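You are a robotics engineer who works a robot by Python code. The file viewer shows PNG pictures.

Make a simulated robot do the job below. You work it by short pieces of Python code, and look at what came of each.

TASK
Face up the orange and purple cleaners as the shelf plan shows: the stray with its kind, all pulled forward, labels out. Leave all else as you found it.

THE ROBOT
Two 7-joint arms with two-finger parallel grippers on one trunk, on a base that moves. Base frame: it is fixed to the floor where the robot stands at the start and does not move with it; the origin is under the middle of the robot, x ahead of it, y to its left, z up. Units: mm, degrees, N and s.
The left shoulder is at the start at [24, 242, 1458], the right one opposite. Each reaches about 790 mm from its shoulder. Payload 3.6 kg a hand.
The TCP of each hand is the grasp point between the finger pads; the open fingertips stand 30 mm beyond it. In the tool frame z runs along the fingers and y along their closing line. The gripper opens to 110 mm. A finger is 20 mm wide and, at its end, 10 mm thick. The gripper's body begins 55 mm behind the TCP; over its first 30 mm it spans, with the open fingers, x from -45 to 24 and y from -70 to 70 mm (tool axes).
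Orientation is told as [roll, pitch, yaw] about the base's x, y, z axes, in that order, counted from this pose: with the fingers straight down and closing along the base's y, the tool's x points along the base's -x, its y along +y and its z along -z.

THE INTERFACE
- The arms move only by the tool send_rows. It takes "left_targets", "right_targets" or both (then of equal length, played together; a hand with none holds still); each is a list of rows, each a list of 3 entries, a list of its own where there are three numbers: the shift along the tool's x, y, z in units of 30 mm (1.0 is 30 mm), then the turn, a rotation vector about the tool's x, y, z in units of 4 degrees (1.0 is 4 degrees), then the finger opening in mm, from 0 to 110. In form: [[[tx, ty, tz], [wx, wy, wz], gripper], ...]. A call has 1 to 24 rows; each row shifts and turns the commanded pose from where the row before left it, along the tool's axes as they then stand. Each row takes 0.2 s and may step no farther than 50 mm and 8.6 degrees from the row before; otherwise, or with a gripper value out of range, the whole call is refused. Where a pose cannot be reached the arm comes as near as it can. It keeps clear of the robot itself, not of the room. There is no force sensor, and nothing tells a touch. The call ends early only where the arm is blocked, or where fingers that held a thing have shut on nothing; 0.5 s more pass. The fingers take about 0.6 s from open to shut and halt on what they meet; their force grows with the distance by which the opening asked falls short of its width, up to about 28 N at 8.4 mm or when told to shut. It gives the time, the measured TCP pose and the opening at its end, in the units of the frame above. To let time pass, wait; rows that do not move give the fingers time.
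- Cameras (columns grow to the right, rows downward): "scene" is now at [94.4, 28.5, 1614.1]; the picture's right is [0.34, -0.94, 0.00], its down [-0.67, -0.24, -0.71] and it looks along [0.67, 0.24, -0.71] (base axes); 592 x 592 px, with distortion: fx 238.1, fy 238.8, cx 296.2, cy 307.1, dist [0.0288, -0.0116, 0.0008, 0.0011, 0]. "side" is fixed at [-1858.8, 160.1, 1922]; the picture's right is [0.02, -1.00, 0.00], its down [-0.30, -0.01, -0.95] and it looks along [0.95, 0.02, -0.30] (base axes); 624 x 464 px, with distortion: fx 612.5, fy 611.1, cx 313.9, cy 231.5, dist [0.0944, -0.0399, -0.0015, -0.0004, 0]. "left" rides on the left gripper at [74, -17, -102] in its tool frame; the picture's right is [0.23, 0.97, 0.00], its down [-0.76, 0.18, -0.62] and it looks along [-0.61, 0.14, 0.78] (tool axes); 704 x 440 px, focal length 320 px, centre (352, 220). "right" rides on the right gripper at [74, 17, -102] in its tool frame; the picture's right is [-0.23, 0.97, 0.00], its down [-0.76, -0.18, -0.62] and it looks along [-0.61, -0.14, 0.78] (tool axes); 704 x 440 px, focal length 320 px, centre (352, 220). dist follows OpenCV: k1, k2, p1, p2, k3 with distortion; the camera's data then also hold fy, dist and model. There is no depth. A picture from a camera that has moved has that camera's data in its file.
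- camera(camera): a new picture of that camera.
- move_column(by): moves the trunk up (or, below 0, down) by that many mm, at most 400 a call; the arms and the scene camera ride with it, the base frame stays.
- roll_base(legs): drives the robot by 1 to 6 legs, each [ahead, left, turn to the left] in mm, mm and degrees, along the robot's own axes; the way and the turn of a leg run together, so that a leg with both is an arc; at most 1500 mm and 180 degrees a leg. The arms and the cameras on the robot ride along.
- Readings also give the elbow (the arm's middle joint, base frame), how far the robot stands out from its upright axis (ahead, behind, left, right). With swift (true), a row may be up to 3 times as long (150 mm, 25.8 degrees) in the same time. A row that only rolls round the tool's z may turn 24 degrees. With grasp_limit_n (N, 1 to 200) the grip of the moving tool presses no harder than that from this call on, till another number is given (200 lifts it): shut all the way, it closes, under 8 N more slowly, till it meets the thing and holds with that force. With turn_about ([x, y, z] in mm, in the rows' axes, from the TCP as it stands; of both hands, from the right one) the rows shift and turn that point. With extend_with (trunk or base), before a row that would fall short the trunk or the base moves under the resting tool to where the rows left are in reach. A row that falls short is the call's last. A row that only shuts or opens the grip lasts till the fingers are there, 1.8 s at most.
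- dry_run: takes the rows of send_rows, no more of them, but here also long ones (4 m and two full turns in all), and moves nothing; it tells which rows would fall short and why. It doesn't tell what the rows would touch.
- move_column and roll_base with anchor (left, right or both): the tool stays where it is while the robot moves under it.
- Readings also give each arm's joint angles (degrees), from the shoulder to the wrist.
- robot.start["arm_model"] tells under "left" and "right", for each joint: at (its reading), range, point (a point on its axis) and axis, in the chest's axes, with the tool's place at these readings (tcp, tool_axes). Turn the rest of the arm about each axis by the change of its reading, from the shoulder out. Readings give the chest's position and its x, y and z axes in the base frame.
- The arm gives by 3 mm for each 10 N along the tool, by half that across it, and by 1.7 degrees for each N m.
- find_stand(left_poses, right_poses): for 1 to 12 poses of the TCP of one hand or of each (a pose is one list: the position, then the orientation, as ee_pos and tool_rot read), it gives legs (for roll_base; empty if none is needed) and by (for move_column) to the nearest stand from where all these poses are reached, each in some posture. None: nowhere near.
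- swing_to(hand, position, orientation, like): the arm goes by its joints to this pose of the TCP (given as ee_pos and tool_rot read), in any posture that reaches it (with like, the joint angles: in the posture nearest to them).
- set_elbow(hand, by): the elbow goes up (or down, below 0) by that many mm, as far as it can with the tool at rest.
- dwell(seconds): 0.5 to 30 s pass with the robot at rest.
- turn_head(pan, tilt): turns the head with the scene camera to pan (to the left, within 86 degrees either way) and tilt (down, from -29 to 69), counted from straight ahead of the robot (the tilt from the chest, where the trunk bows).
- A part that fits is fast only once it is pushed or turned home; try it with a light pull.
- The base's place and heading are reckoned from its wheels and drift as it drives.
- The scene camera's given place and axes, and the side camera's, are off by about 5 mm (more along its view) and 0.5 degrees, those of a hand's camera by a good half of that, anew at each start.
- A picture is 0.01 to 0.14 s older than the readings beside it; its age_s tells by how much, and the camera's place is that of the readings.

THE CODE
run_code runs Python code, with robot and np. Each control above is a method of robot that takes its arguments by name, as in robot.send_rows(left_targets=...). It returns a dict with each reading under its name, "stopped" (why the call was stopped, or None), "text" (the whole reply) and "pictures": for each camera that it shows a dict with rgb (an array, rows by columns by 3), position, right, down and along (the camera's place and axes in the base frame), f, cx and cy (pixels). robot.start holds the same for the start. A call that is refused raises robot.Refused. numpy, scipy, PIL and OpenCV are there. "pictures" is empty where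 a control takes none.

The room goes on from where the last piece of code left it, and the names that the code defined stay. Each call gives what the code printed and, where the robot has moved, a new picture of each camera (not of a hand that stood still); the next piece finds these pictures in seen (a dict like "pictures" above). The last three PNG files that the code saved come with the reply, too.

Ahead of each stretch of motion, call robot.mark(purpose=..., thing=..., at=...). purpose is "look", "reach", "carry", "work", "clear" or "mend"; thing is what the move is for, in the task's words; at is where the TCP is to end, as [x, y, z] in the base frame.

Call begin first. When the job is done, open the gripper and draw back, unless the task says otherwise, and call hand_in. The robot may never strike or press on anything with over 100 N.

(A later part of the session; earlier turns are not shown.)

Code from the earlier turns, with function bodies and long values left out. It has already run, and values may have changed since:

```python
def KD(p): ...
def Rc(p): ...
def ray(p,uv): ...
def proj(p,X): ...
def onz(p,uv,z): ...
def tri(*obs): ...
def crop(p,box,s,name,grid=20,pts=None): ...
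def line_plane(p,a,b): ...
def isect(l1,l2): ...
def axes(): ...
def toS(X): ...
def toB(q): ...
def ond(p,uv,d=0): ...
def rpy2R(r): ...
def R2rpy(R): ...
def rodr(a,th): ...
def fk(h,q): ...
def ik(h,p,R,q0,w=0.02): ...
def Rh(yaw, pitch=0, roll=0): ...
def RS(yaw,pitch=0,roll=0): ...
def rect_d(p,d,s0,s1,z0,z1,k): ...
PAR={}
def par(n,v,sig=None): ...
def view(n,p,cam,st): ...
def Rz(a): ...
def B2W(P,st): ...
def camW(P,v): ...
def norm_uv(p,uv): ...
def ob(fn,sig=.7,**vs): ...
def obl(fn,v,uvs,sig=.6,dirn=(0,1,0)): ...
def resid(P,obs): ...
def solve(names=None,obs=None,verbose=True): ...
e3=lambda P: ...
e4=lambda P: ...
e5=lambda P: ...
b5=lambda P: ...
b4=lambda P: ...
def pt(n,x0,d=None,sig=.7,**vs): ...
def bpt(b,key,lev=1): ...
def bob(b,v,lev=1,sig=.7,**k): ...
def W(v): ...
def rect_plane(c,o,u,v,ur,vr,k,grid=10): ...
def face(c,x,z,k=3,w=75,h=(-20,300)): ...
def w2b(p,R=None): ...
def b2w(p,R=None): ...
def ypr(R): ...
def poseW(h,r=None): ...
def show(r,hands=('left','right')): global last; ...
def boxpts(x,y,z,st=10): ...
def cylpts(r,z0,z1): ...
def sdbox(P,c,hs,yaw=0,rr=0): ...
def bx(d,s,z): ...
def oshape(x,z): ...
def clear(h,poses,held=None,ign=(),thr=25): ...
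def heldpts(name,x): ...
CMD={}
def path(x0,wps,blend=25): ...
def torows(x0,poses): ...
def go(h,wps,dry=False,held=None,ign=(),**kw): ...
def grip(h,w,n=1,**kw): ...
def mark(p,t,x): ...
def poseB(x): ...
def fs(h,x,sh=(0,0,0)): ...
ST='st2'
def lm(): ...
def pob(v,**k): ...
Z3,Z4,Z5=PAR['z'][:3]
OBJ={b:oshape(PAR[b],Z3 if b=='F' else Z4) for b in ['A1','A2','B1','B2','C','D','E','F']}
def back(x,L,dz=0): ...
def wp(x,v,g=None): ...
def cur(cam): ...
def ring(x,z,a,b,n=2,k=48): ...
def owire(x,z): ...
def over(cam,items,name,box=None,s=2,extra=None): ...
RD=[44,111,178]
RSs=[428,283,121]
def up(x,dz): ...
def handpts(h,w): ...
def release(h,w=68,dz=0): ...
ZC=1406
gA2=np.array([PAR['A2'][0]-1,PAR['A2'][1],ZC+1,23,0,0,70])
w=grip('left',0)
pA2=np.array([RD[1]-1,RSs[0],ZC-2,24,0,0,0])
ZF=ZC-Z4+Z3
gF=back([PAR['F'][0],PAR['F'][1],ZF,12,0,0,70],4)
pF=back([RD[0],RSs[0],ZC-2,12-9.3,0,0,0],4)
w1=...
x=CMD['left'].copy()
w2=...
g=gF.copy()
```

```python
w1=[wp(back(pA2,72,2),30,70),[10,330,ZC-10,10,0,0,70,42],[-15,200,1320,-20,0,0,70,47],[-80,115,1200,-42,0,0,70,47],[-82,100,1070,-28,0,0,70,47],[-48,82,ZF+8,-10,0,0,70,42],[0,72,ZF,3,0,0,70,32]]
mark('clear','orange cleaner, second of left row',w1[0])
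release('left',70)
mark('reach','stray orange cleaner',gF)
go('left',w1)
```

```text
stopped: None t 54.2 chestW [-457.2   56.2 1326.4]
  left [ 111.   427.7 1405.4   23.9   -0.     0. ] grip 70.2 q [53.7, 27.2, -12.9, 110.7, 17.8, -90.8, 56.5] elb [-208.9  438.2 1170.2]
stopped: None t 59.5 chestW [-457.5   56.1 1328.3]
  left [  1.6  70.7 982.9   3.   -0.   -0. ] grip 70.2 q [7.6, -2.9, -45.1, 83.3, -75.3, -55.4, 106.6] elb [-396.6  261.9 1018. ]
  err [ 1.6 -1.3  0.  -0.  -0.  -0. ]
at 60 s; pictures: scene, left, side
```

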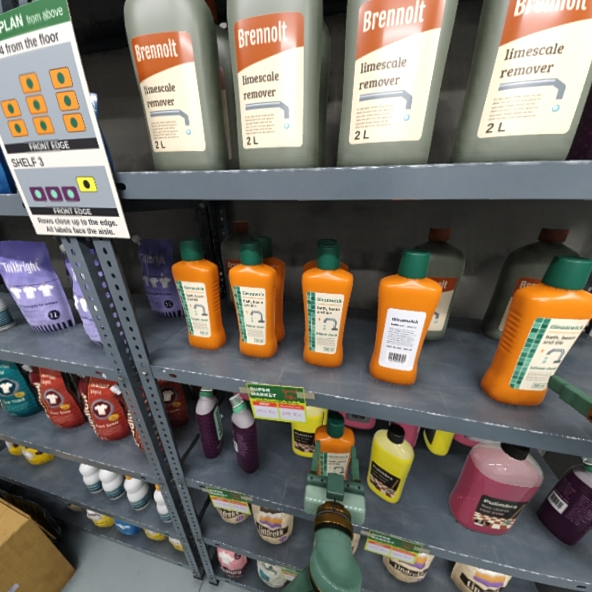

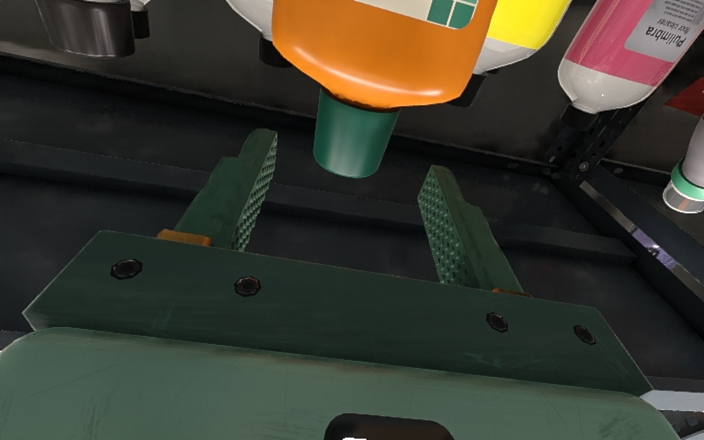

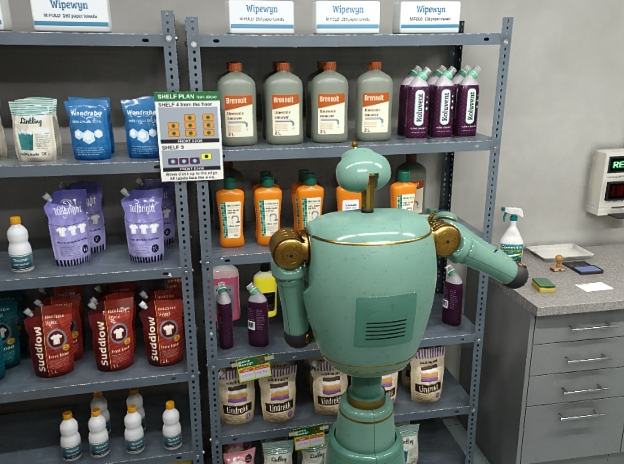

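```python
def owire(x,z):
    lab=np.array([[-27,36,181],[-27,-36,181],[-27,33,39],[-27,-33,39]])@Rz(x[2]).T+[x[0],x[1],z]
    return np.vstack([ring(x,z+266,21.5,21.5,k=24),ring(x,z+227,23.5,23.5,k=24),ring(x,z+208,30,51,3.3),ring(x,z+4,28,45,3.5),lab])
over('left',[owire(PAR['F'],Z3)],'a.png',(100,0,704,300),2)
over('scene',[owire([RD[1],s,0],Z4) for s in RSs],'b.png',(150,210,370,400),5)
```

```text
at 60 s; pictures: a.png, b.png
```

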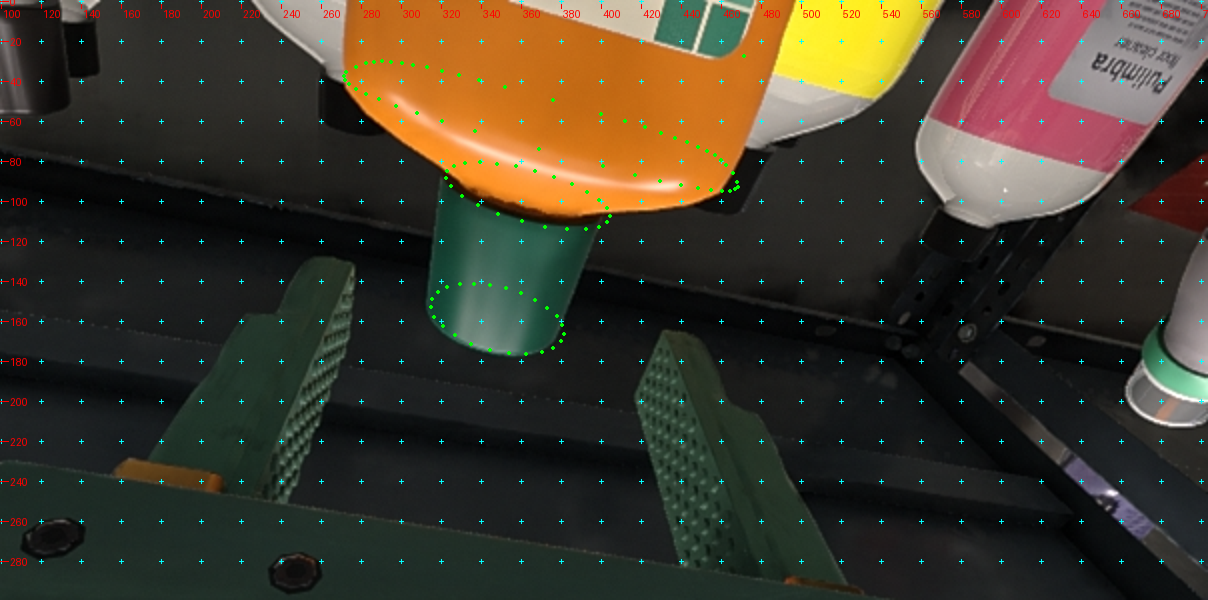

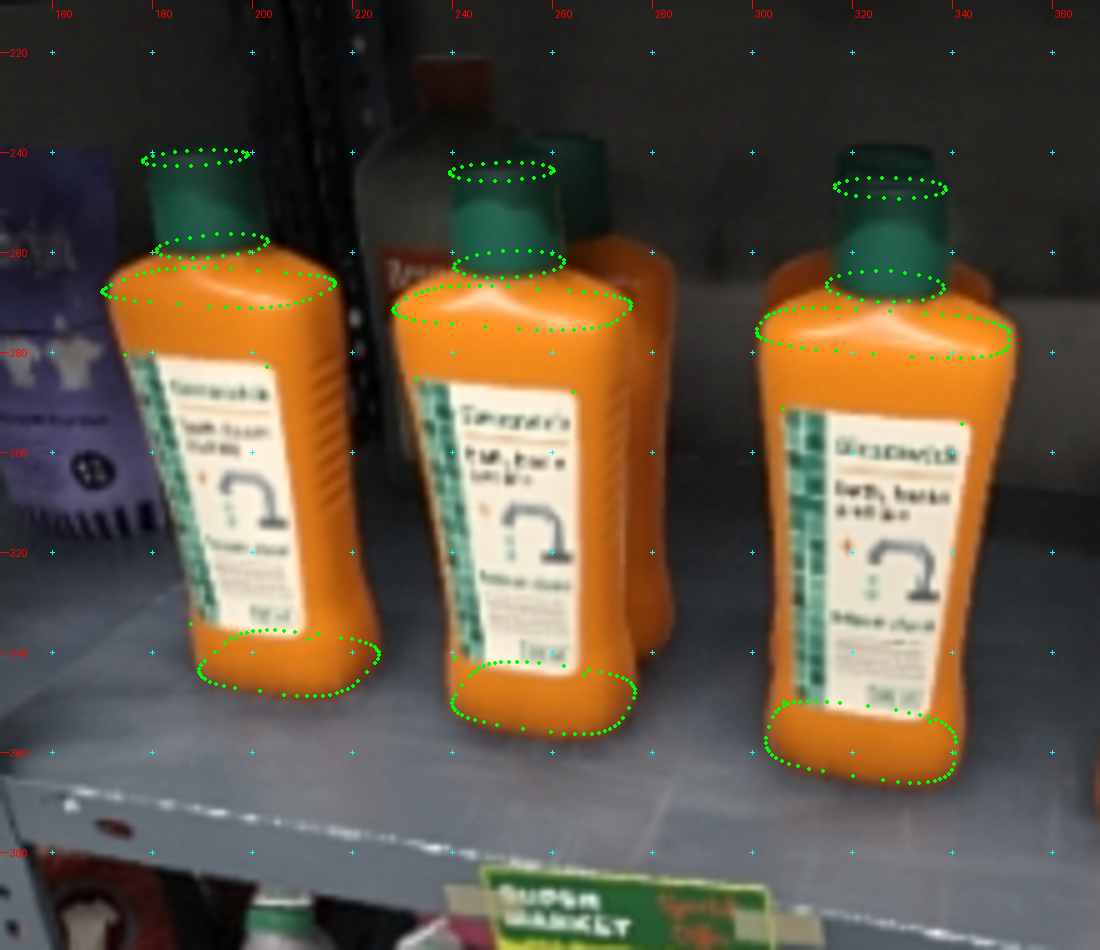

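```python
gF=back([PAR['F'][0]-1,PAR['F'][1],ZF+1,12,0,0,70],3)
go('left',[wp(back(gF,25),26),wp(gF,16)])
w=grip('left',0);assert 40<w<49
zpick=poseW('left')[2]
pF=back([RD[0]-1,RSs[0],ZC-1.5,12-9.3,0,0,0],3)
w2=[wp(up(gF,12),12,0),[-10,72,ZF+14,2,0,0,0,32],[-75,70,ZF+40,-20,0,0,0,35],[-88,60,1200,-42,0,0,0,42],[-88,65,ZC+15,-45,0,0,0,42],[-52,125,ZC+38,-36,0,0,0,36],[-2,260,ZC+34,-12,0,0,0,38],[5,375,ZC+13,2.7,0,0,0,35],[16,427,ZC+9,2.7,0,0,0,24]]
go('left',w2,dry=True,held=heldpts('F',CMD['left']),ign=('F',))
```

```text
stopped: None t 61.2 chestW [-457.4   55.8 1328.4]
  left [ 78.1  75.9 984.6  11.8   0.1  -0.1] grip 70.2 q [24.9, -7.4, -49.2, 62.8, -63.6, -68.6, 117.2] elb [-309.1  237.5 1048. ]
  err [ 0.6  0.1  0.7 -0.2  0.1 -0.1]
stopped: None t 62.6 chestW [-457.4   55.9 1328.4]
  left [ 78.2  75.8 984.1  11.7   0.1   0. ] grip 45.9 q [24.9, -7.5, -49.1, 62.7, -63.6, -68.5, 117.0] elb [-309.1  237.5 1048. ]
  clearance {('held', 's3'): (6.0, 0), ('held', 'tag'): (13.7, 23), ('held', 's4'): (9.2, 28), ('fing', 'plan'): (20.1, 27), ('held', 'plan'): (14.1, 28)}
  rows 29 left hand would fall short: row 8 (row 8: joint 4 at its end (1 is at the shoulder); short by 73.0 mm and 1.0 degrees; another posture of the arm reaches the last pose; with extend_with the robot looks for a place from which the rows are in reach)
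at 63 s; pictures: scene, left, side
```

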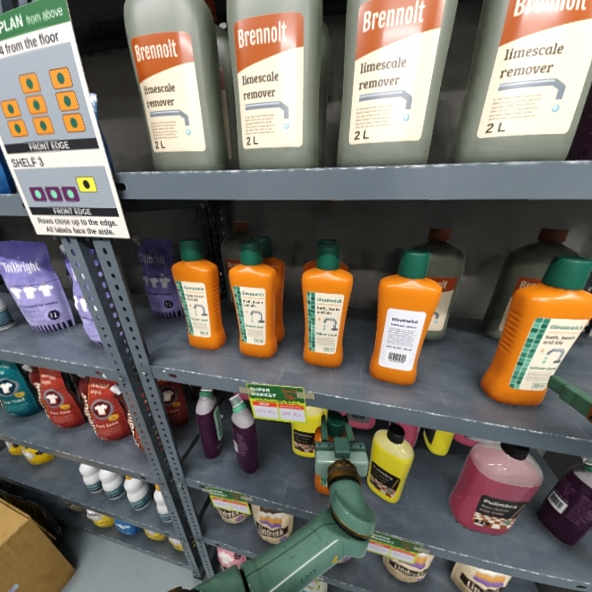

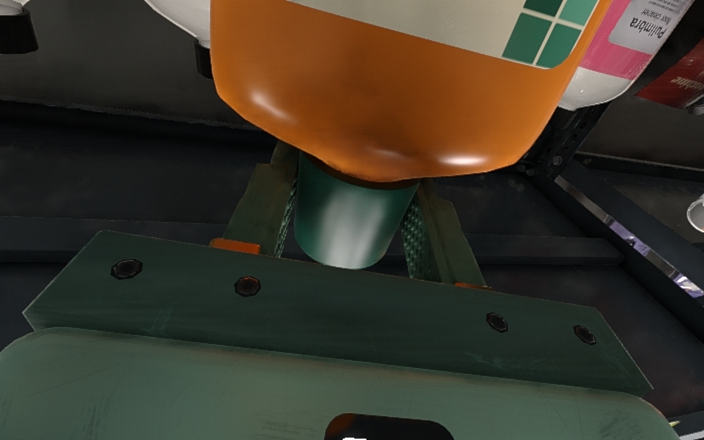

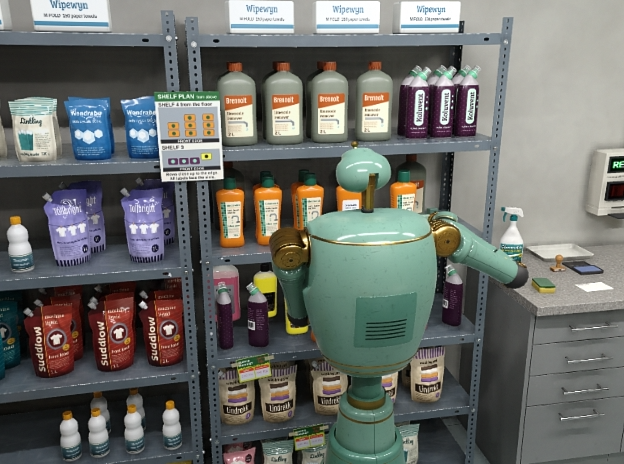

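```python
w2=[wp(up(gF,12),12,0),[-10,72,ZF+14,0,0,0,0,32],[-75,60,ZF+40,-24,0,0,0,35],[-85,35,1200,-52,0,0,0,42],[-85,40,ZC+15,-54,0,0,0,42],[-45,110,ZC+38,-42,0,0,0,36],[0,255,ZC+36,-14,0,0,0,38],[5,375,ZC+13,2.7,0,0,0,35],[16,427,ZC+9,2.7,0,0,0,24]]
go('left',w2,dry=True,held=heldpts('F',CMD['left']),ign=('F',))
print(robot.dry_run(left_targets=torows(CMD['left'],path(CMD['left'],w2))[:24])['text'])
```

```text
clearance {('held', 's3'): (5.9, 0), ('held', 'tag'): (14.3, 24), ('held', 's4'): (9.2, 29), ('fing', 'plan'): (20.1, 28), ('held', 'plan'): (14.1, 29)}
  rows 30 every row is in reach
every row is in reach
at 63 s; pictures: scene, side
```

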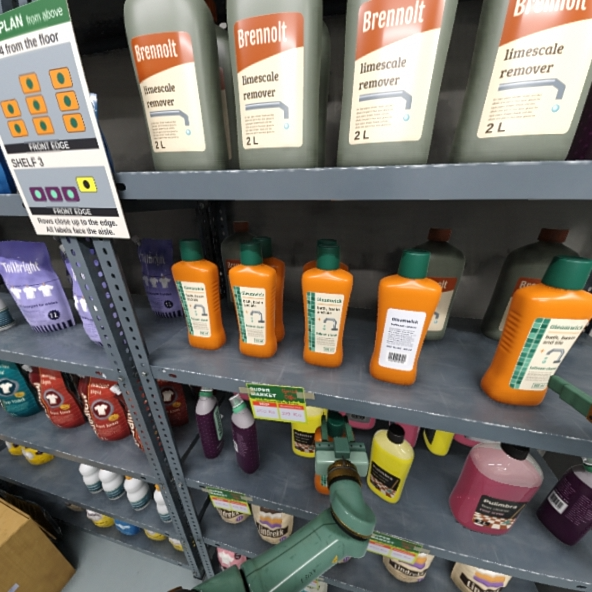

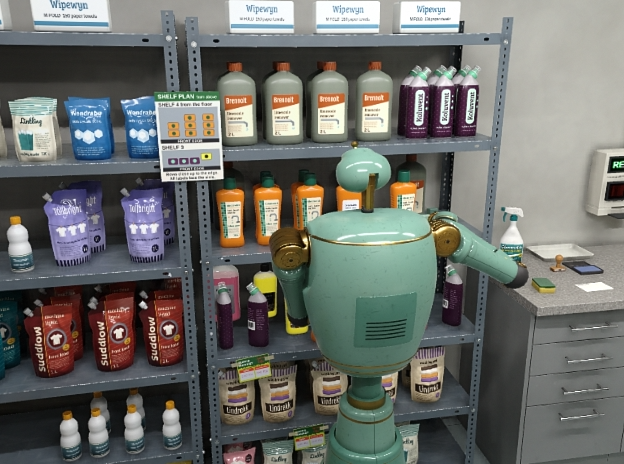

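```python
mark('carry','stray orange cleaner to front of left row',pF)
go('left',w2[:6])
```

```text
stopped: None t 67.7 chestW [-457.4   55.5 1327.5]
  left [ -44.   108.5 1444.1  -42.3    0.1   -0.1] grip 45.9 q [90.1, 44.5, -59.1, 134.1, 54.0, -62.6, 79.4] elb [-202.7  501.1 1328.5]
  err [ 1.  -1.5  0.1 -0.3  0.1 -0.1]
at 68 s; pictures: scene, left, side
```

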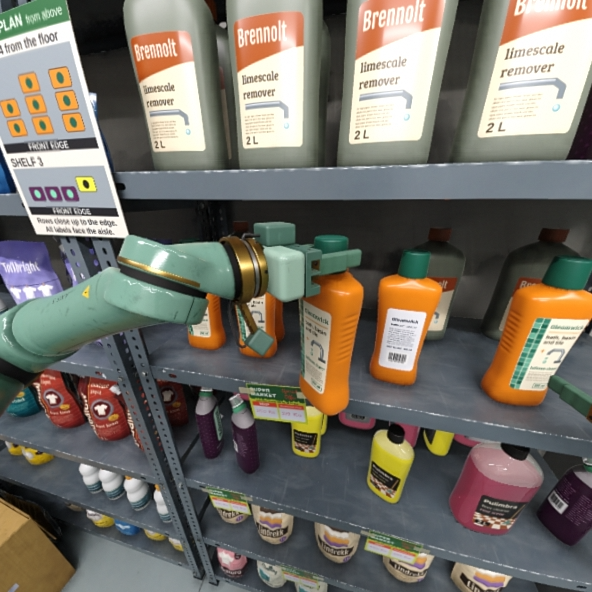

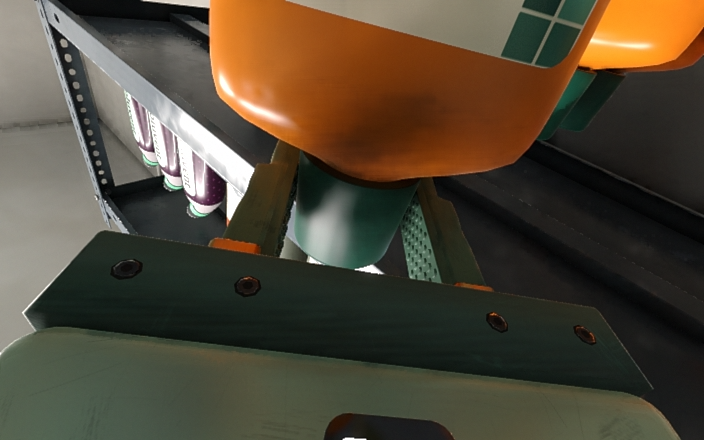

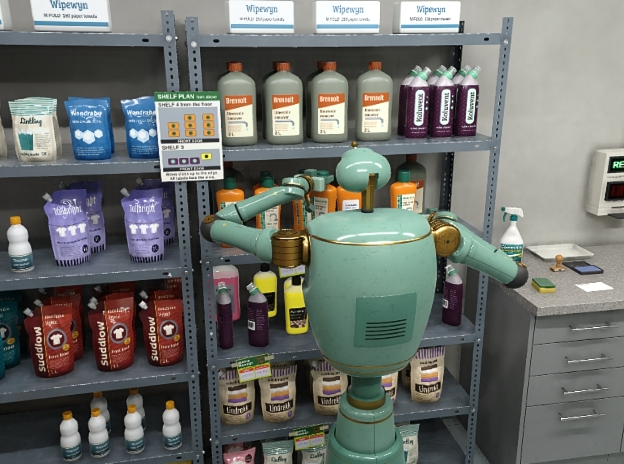

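```python
pF[2]=1405
w3=[[0,255,ZC+36,-14,0,0,0,36],[5,375,ZC+14,2.7,0,0,0,35],[16,427,ZC+10,2.7,0,0,0,24],wp(up(pF,9),15),wp(pF,7)]
t=robot.dry_run(left_targets=torows(CMD['left'],path(CMD['left'],w3)))['text'];print(t);assert t.startswith('every')
go('left',w3)
OBJ['F']=oshape([44,427,0],Z4)
```

```text
every row is in reach
stopped: None t 70.9 chestW [-457.4   56.  1328. ]
  left [  40.9  426.7 1406.     2.7    0.2    0.1] grip 45.9 q [77.6, 78.3, -56.2, 125.9, 39.2, -61.0, 84.3] elb [-357.2  598.7 1318.3]
  err [ 0.9 -0.2  1.  -0.   0.2  0.1]
at 71 s; pictures: scene, left, side
```

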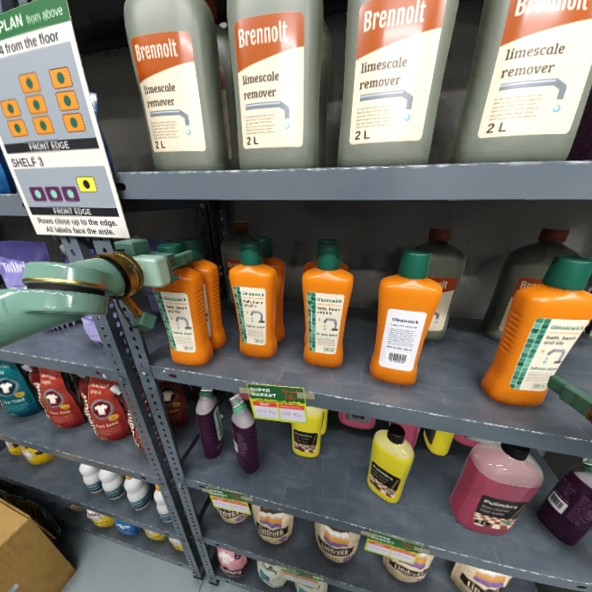

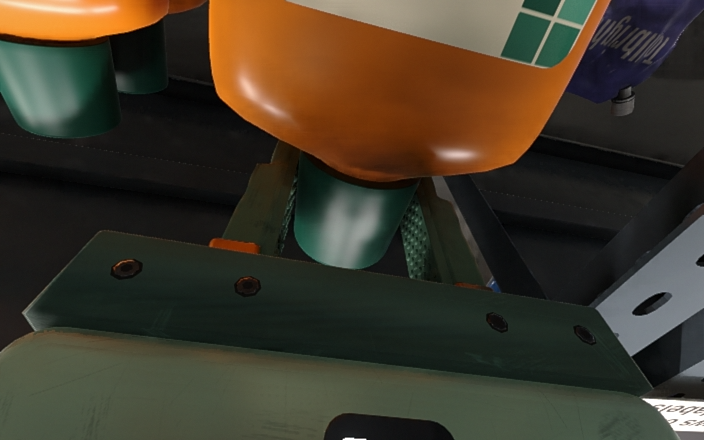

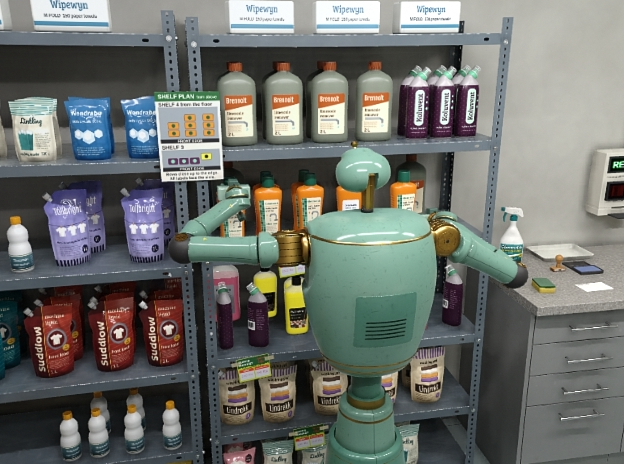

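```python
over('scene',[owire([RD[0],RSs[0],0],Z4)],'a.png',(110,210,300,400),5)
crop(seen['scene'],(175,375,335,505),8,'b.png',grid=10)
crop(seen['side'],(200,265,320,365),10,'c.png',grid=10)
```

```text
at 71 s; pictures: a.png, b.png, c.png
```

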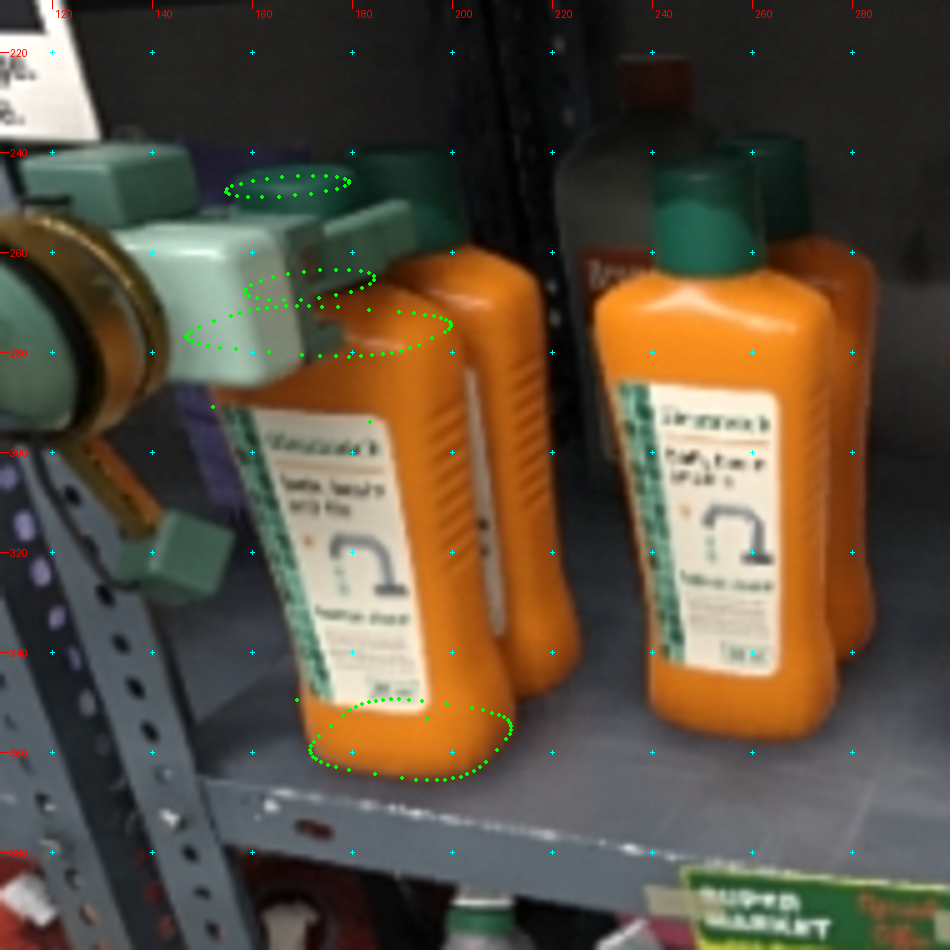

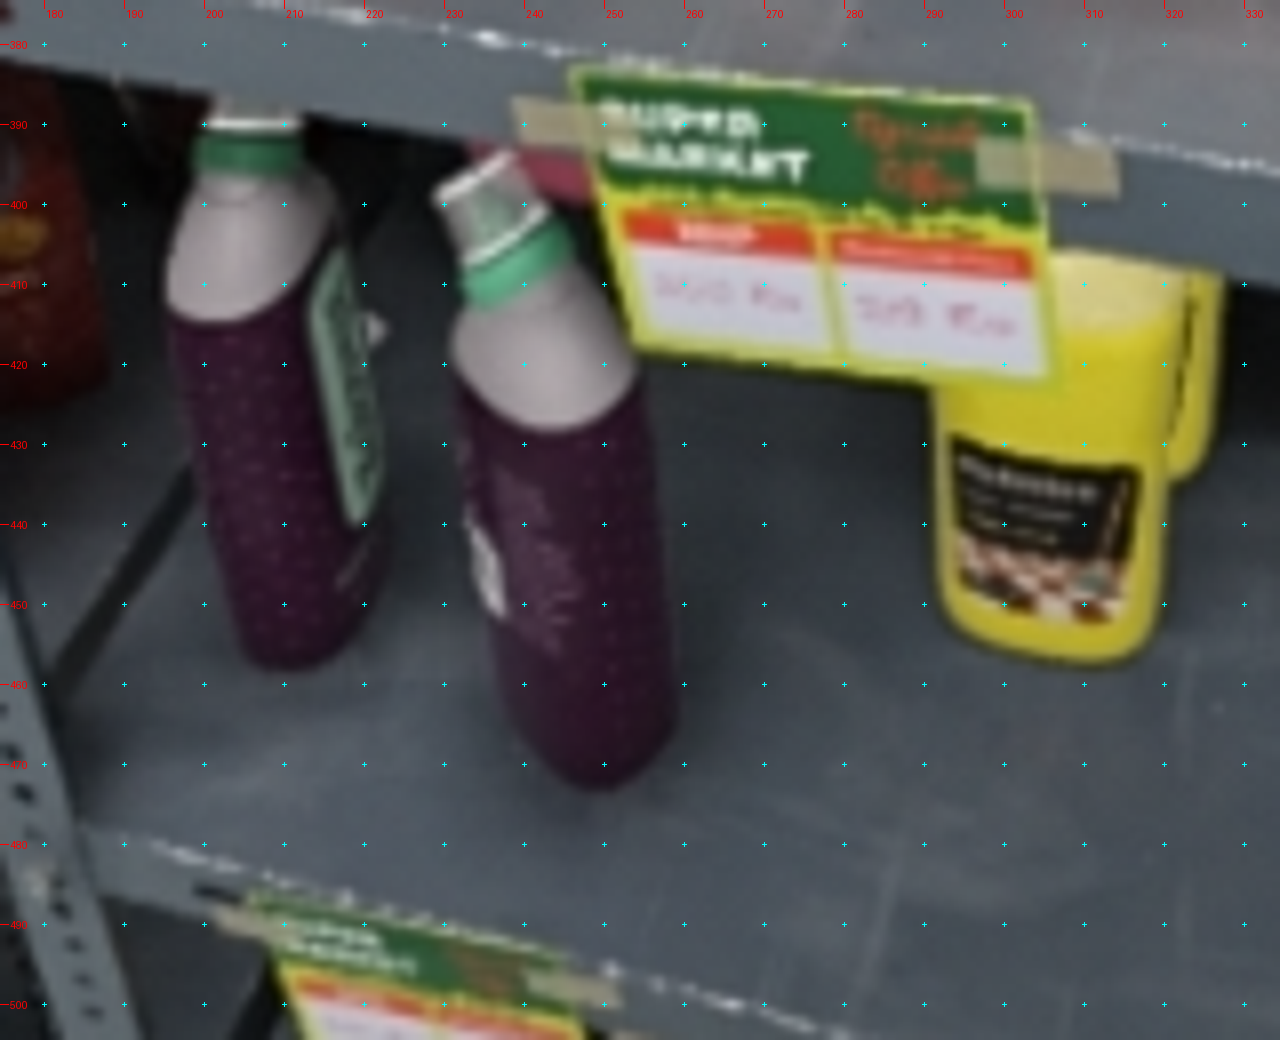

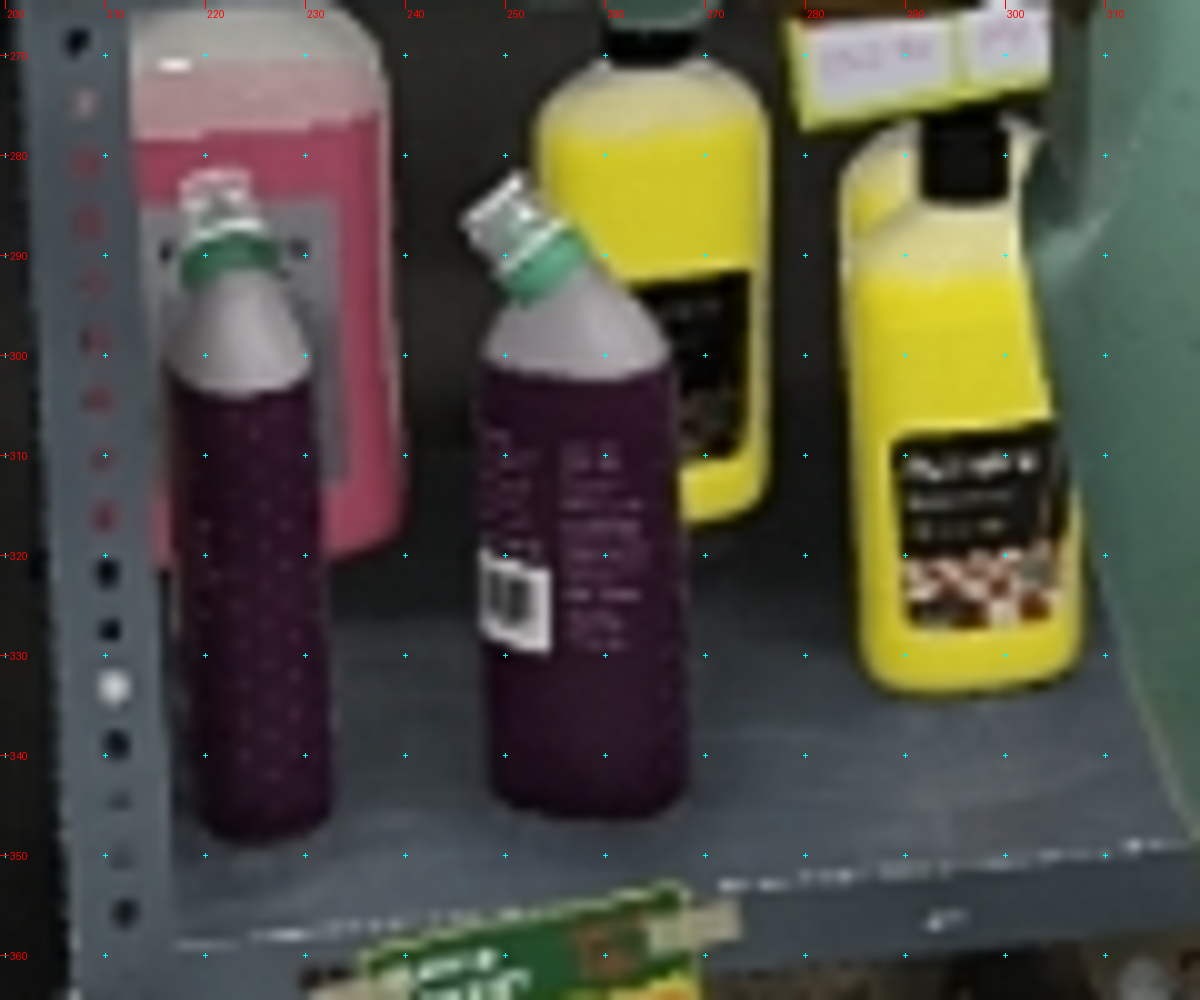

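```python
P3=dict(seen);view('sc4',P3['scene'],'scene',ST);view('sd4',P3['side'],'side','st0')
w1=[[-28,432,ZC,0,0,0,70,28],[-60,470,1340,-18,0,0,80,42],[-105,470,1160,-35,0,0,110,45]]
x=CMD['left'].copy();x[6]=66;clear('left',path(x,w1))
t=robot.dry_run(left_targets=torows(x,path(x,w1)))['text'];print(t);assert t.startswith('every')
mark('clear','stray orange cleaner',w1[-1])
release('left',66)
go('left',w1)
print(CMD['right'],poseW('right'))
gE=np.array([PAR['E'][0],PAR['E'][1],ZC+1,30,0,0,70])
w1=[[-10,-300,1350,18,4,0,80,36],wp(back(gE,85),34),wp(back(gE,35),30),wp(gE,18)]
clear('right',path(CMD['right'],w1))
pE=np.array([RD[0],RSs[1],ZC-1.5,30-8.3,0,0,0])
w2=[wp(up(gE,12),12,0),[10,-225,ZC+22,28,0,0,0,30],[-12,-140,ZC+30,24,0,0,0,38],[-12,20,ZC+36,22,0,0,0,42],[10,200,ZC+36,21.7,0,0,0,42],[22,280,ZC+24,21.7,0,0,0,30],[38,283,ZC+10,21.7,0,0,0,18],wp(up(pE,7),12),wp(pE,7)]
g=gE.copy();g[6]=0;clear('right',path(g,w2),heldpts('E',g),('E',))
go('right',w1+w2,dry=True,ign=list(OBJ))
```

```text
clearance {('fing', 'F'): (8.9, 0), ('body', 'plan'): (22.0, 0), ('fing', 'postL'): (11.2, 4)}
every row is in reach
stopped: None t 72.4 chestW [-459.4   55.2 1327.3]
  left [  40.5  426.5 1405.7    2.6    0.2    0.2] grip 65.9 q [77.5, 78.3, -56.2, 125.8, 39.0, -60.9, 84.3] elb [-357.2  598.7 1318.3]
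stopped: None t 74.8 chestW [-459.3   55.2 1327.2]
  left [-103.7  467.9 1161.   -35.    -0.     0.3] grip 110.2 q [124.6, 116.4, -141.9, 115.0, -7.0, 36.1, 52.0] elb [-536.8  583.3 1243.3]
  err [ 1.3 -2.1  1.  -0.  -0.   0.3]
[ -18.7 -298.4 1265.5    1.1   10.1    0.   110. ] [ -18.2 -297.9 1263.9    1.    10.     0. ]
  clearance {('fing', 'E'): (12.0, 6), ('body', 'E'): (14.8, 8)}
  clearance {('held', 's4'): (-1.3, 20), ('held', 'tag'): (6.3, 17), ('held', 'A1'): (6.0, 20), ('fing', 'A1'): (9.3, 19)}
  clearance {}
  rows 29 right hand would fall short: row 8, 9, 10, 11, 12, 13, 14 (row 8: joint 2, 5 at its end (1 is at the shoulder); short by 11.0 mm and 1.0 degrees; another posture of the arm reaches the last pose; with extend_with the robot looks for a place from which the rows are in reach)
at 75 s; pictures: scene, left, side
```

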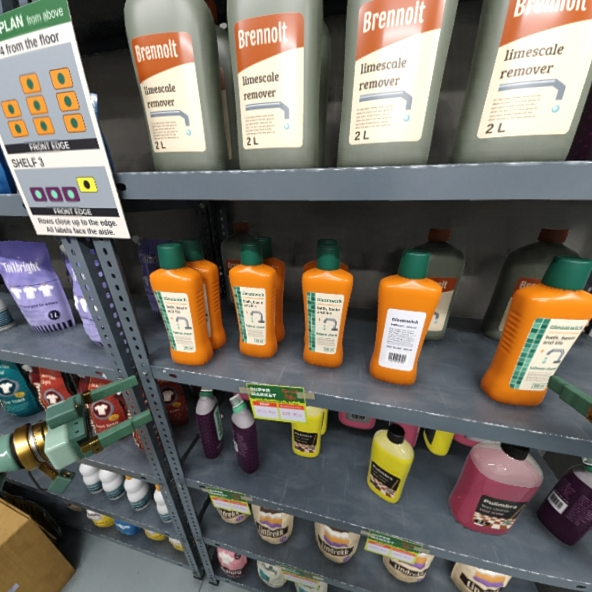

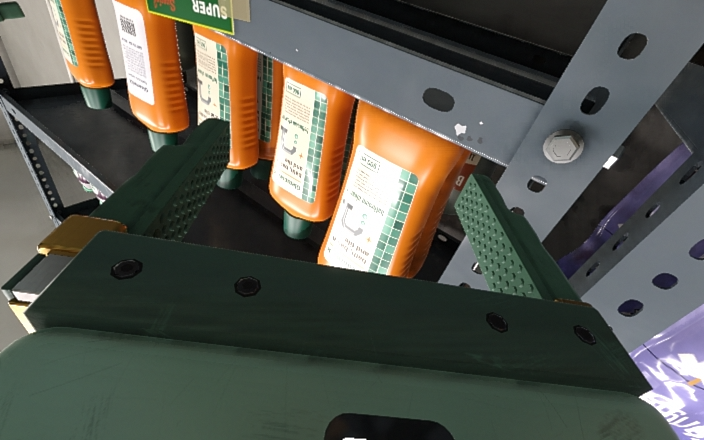

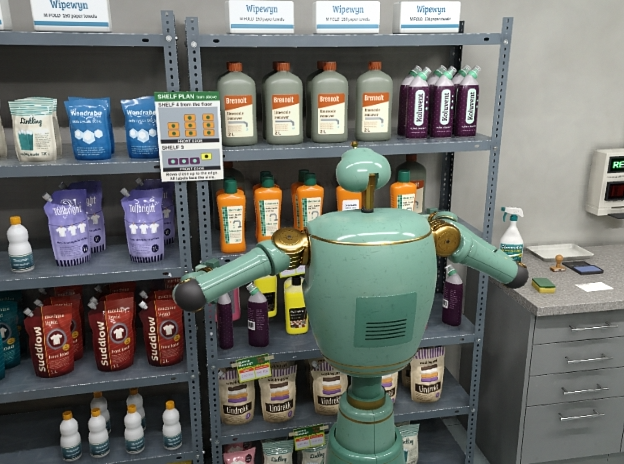

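```python
def planE(y,ym):
    gE=np.array([PAR['E'][0],PAR['E'][1],ZC+1,y,0,0,70])
    b=back(gE,95)
    w1=[[-12,(b[1]-298)/2,1360,y*.6,4,0,80,36],wp(back(gE,80),34),wp(back(gE,35),30),wp(gE,18)]
    pE=np.array([RD[0],RSs[1],ZC-1.5,y-8.3,0,0,0]);yp=y-8.3
    w2=[wp(up(gE,12),12,0),[15,-225,ZC+22,y,0,0,0,30],[-8,-140,ZC+30,ym,0,0,0,38],[-8,20,ZC+36,ym,0,0,0,42],[14,200,ZC+36,yp,0,0,0,42],[24,280,ZC+30,yp,0,0,0,30],[40,283,ZC+12,yp,0,0,0,18],wp(up(pE,7),12),wp(pE,7)]
    return gE,pE,w1,w2
for y,ym in[(8,4),(18,10),(45,37),(0,0)]:
    gE,pE,w1,w2=planE(y,ym);print(y);go('right',w1+w2,dry=True,ign=list(OBJ))
```

```text
8
  clearance {}
  rows 29 right hand would fall short: row 13, 14 (row 13: joint 2 at its end (1 is at the shoulder); short by 26.0 mm and 0.0 degrees; no clear posture reaches the last pose from here; it does with the base 71.0 mm ahead and 71.0 to the left; it does with the tool turned by [-2.0, 10.0, 11.0] degrees about the base axes; with extend_with the robot looks for a place from which the rows are in reach)
18
  clearance {}
  rows 29 every row is in reach
45
  clearance {}
  rows 30 every row is in reach
0
  clearance {}
  rows 29 right hand would fall short: row 12, 13, 14 (row 12: joint 2 at its end (1 is at the shoulder); short by 7.0 mm and 0.0 degrees; no clear posture reaches the last pose from here; it does with the base 71.0 mm ahead and 71.0 to the left; it does with the tool turned by [-2.0, 21.0, 21.0] degrees about the base axes; with extend_with the robot looks for a place from which the rows are in reach)
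at 75 s; pictures: scene, side
```

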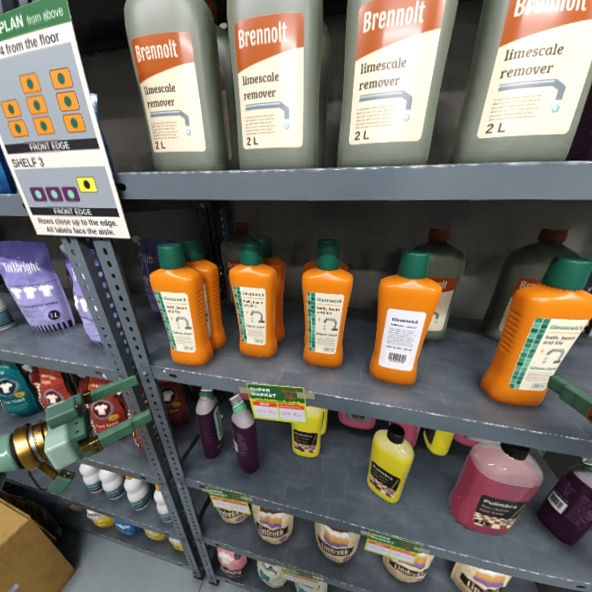

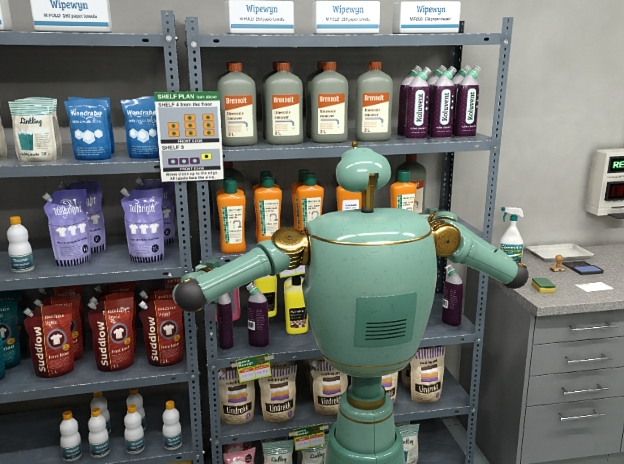

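```python
gE=back([PAR['E'][0],PAR['E'][1],ZC+2,45,0,0,70],9)
w1=[[-8,-312,1360,27,4,0,80,36],wp(back(gE,72),34),wp(back(gE,35),30),wp(gE,18)]
clear('right',path(CMD['right'],w1))
mark('reach','rightmost orange cleaner',gE)
go('right',w1)
```

```text
clearance {('fing', 'E'): (12.0, 9), ('body', 'E'): (18.1, 10)}
stopped: None t 78.3 chestW [-459.5   55.3 1327.7]
  right [  76.8 -253.6 1407.5   44.9    0.1    0.1] grip 70.9 q [51.4, 57.0, -14.2, 98.4, 119.9, -53.4, -13.0] elb [-279.6 -439.5 1231.1]
  err [ 0.4  1.4 -0.5 -0.1  0.1  0.1]
at 78 s; pictures: scene, right, left, side
```

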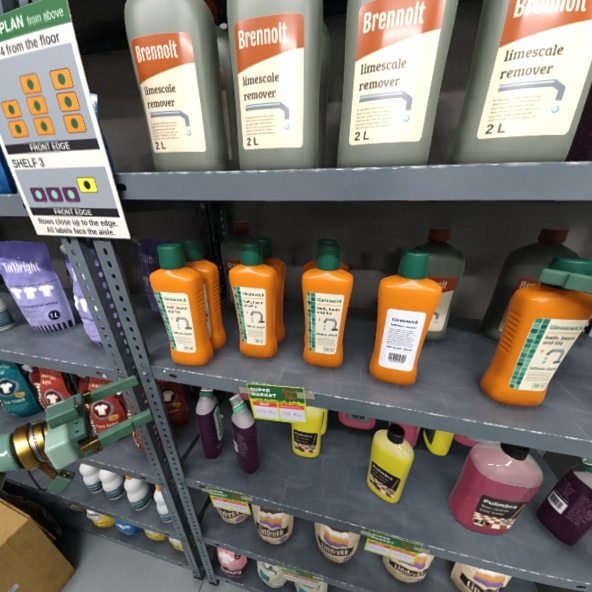

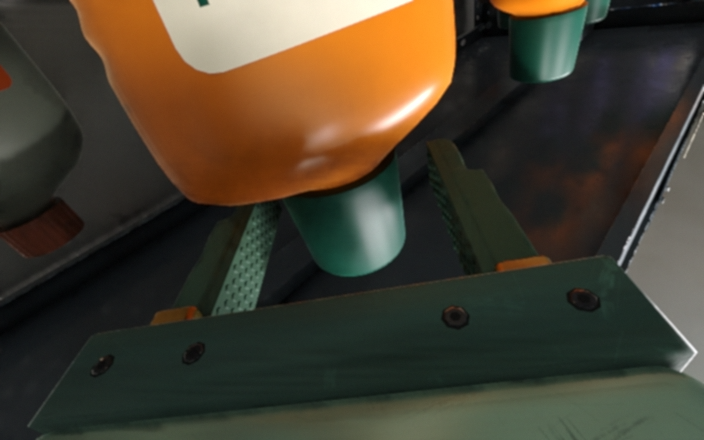

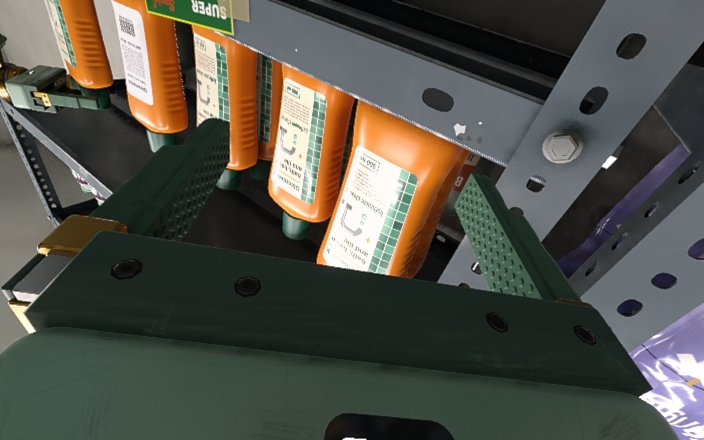

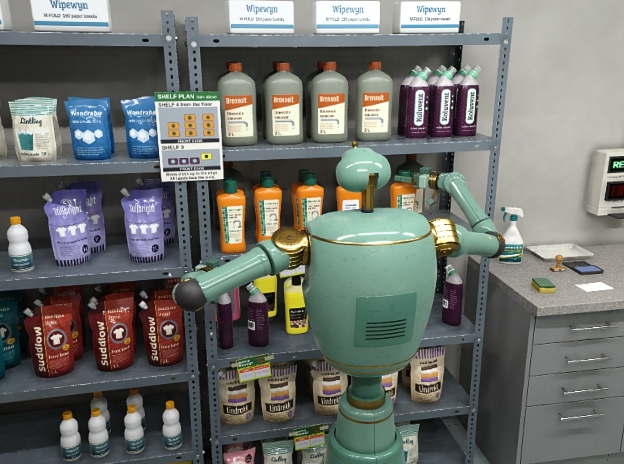

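```python
over('right',[owire(PAR['E'],Z4)],'a.png',(50,0,600,300),2)
yp=45-8.3
pE=back([RD[0],RSs[1],ZC-.5,yp,0,0,0],9)
w2=[wp(up(gE,12),12,0),[12,-225,ZC+22,42,0,0,0,30],[-14,-140,ZC+30,yp,0,0,0,38],[-14,20,ZC+36,yp,0,0,0,42],[10,200,ZC+36,yp,0,0,0,42],[20,275,ZC+30,yp,0,0,0,30],wp(up(pE,11)-[4,0,0,0,0,0,0],18),wp(up(pE,7),12),wp(pE,7)]
g=gE.copy();g[6]=0;clear('right',path(g,w2),heldpts('E',g),('E',))
def reach(h,wps,x0=None):
    x0=CMD[h] if x0 is None else x0;ps=path(x0,wps);k=int(np.ceil(len(ps)/24));sub=list(ps[k-1::k]);sub[-1]=ps[-1]
    t=robot.dry_run(**{h+'_targets':torows(x0,sub)})['text'];print(len(ps),t);return t.startswith('every')
reach('right',w2)
```

```text
clearance {('held', 's4'): (-1.3, 20), ('held', 'tag'): (9.6, 17), ('held', 'A1'): (6.0, 20), ('fing', 'A1'): (10.6, 20)}
21 every row is in reach
at 78 s; pictures: scene, side, a.png
```

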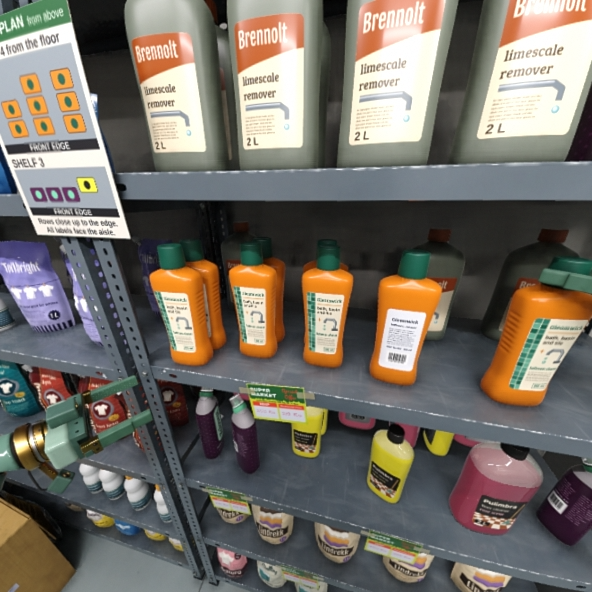

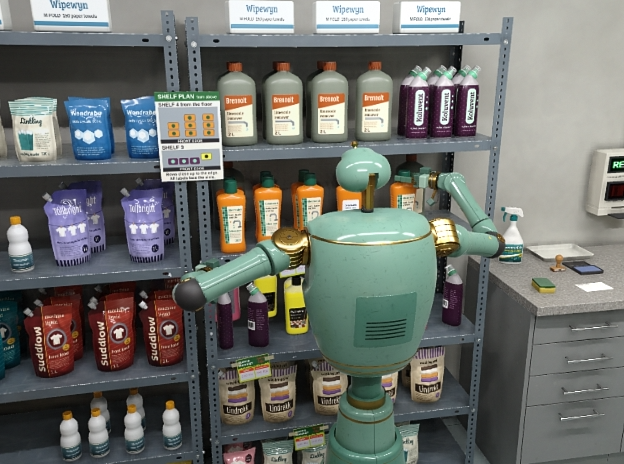

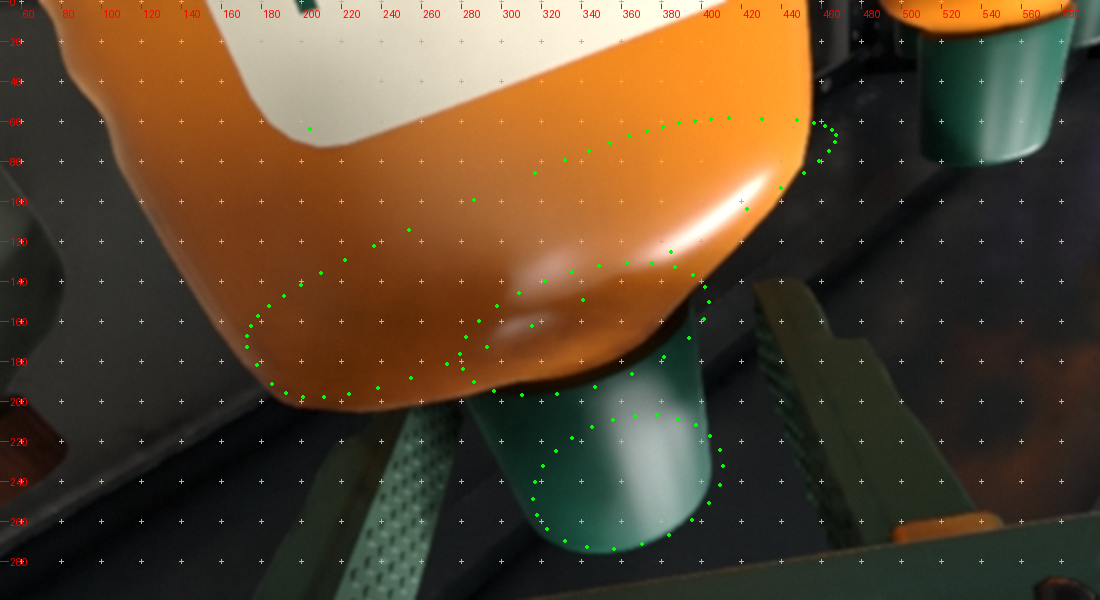

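```python
w=grip('right',0);assert 40<w<50
mark('carry','orange cleaner to front of middle row',pE)
go('right',w2)
OBJ['E']=oshape([44,283,0],Z4)
```

```text
stopped: None t 79.3 chestW [-459.5   55.3 1327.7]
  right [  76.7 -254.1 1407.    45.1   -0.     0.3] grip 45.0 q [51.2, 57.0, -14.0, 98.4, 119.9, -53.2, -13.0] elb [-280.1 -441.5 1231.7]
stopped: None t 83.9 chestW [-456.8   56.6 1326.1]
  right [  39.1  279.1 1407.1   37.2   -0.4   -0.1] grip 45.0 q [80.8, -11.7, -62.3, 85.2, 21.4, -68.4, 75.2] elb [-138.7  -92.4 1275.8]
  err [ 2.3  1.5  1.6  0.5 -0.4 -0.1]
at 84 s; pictures: scene, right, left, side
```

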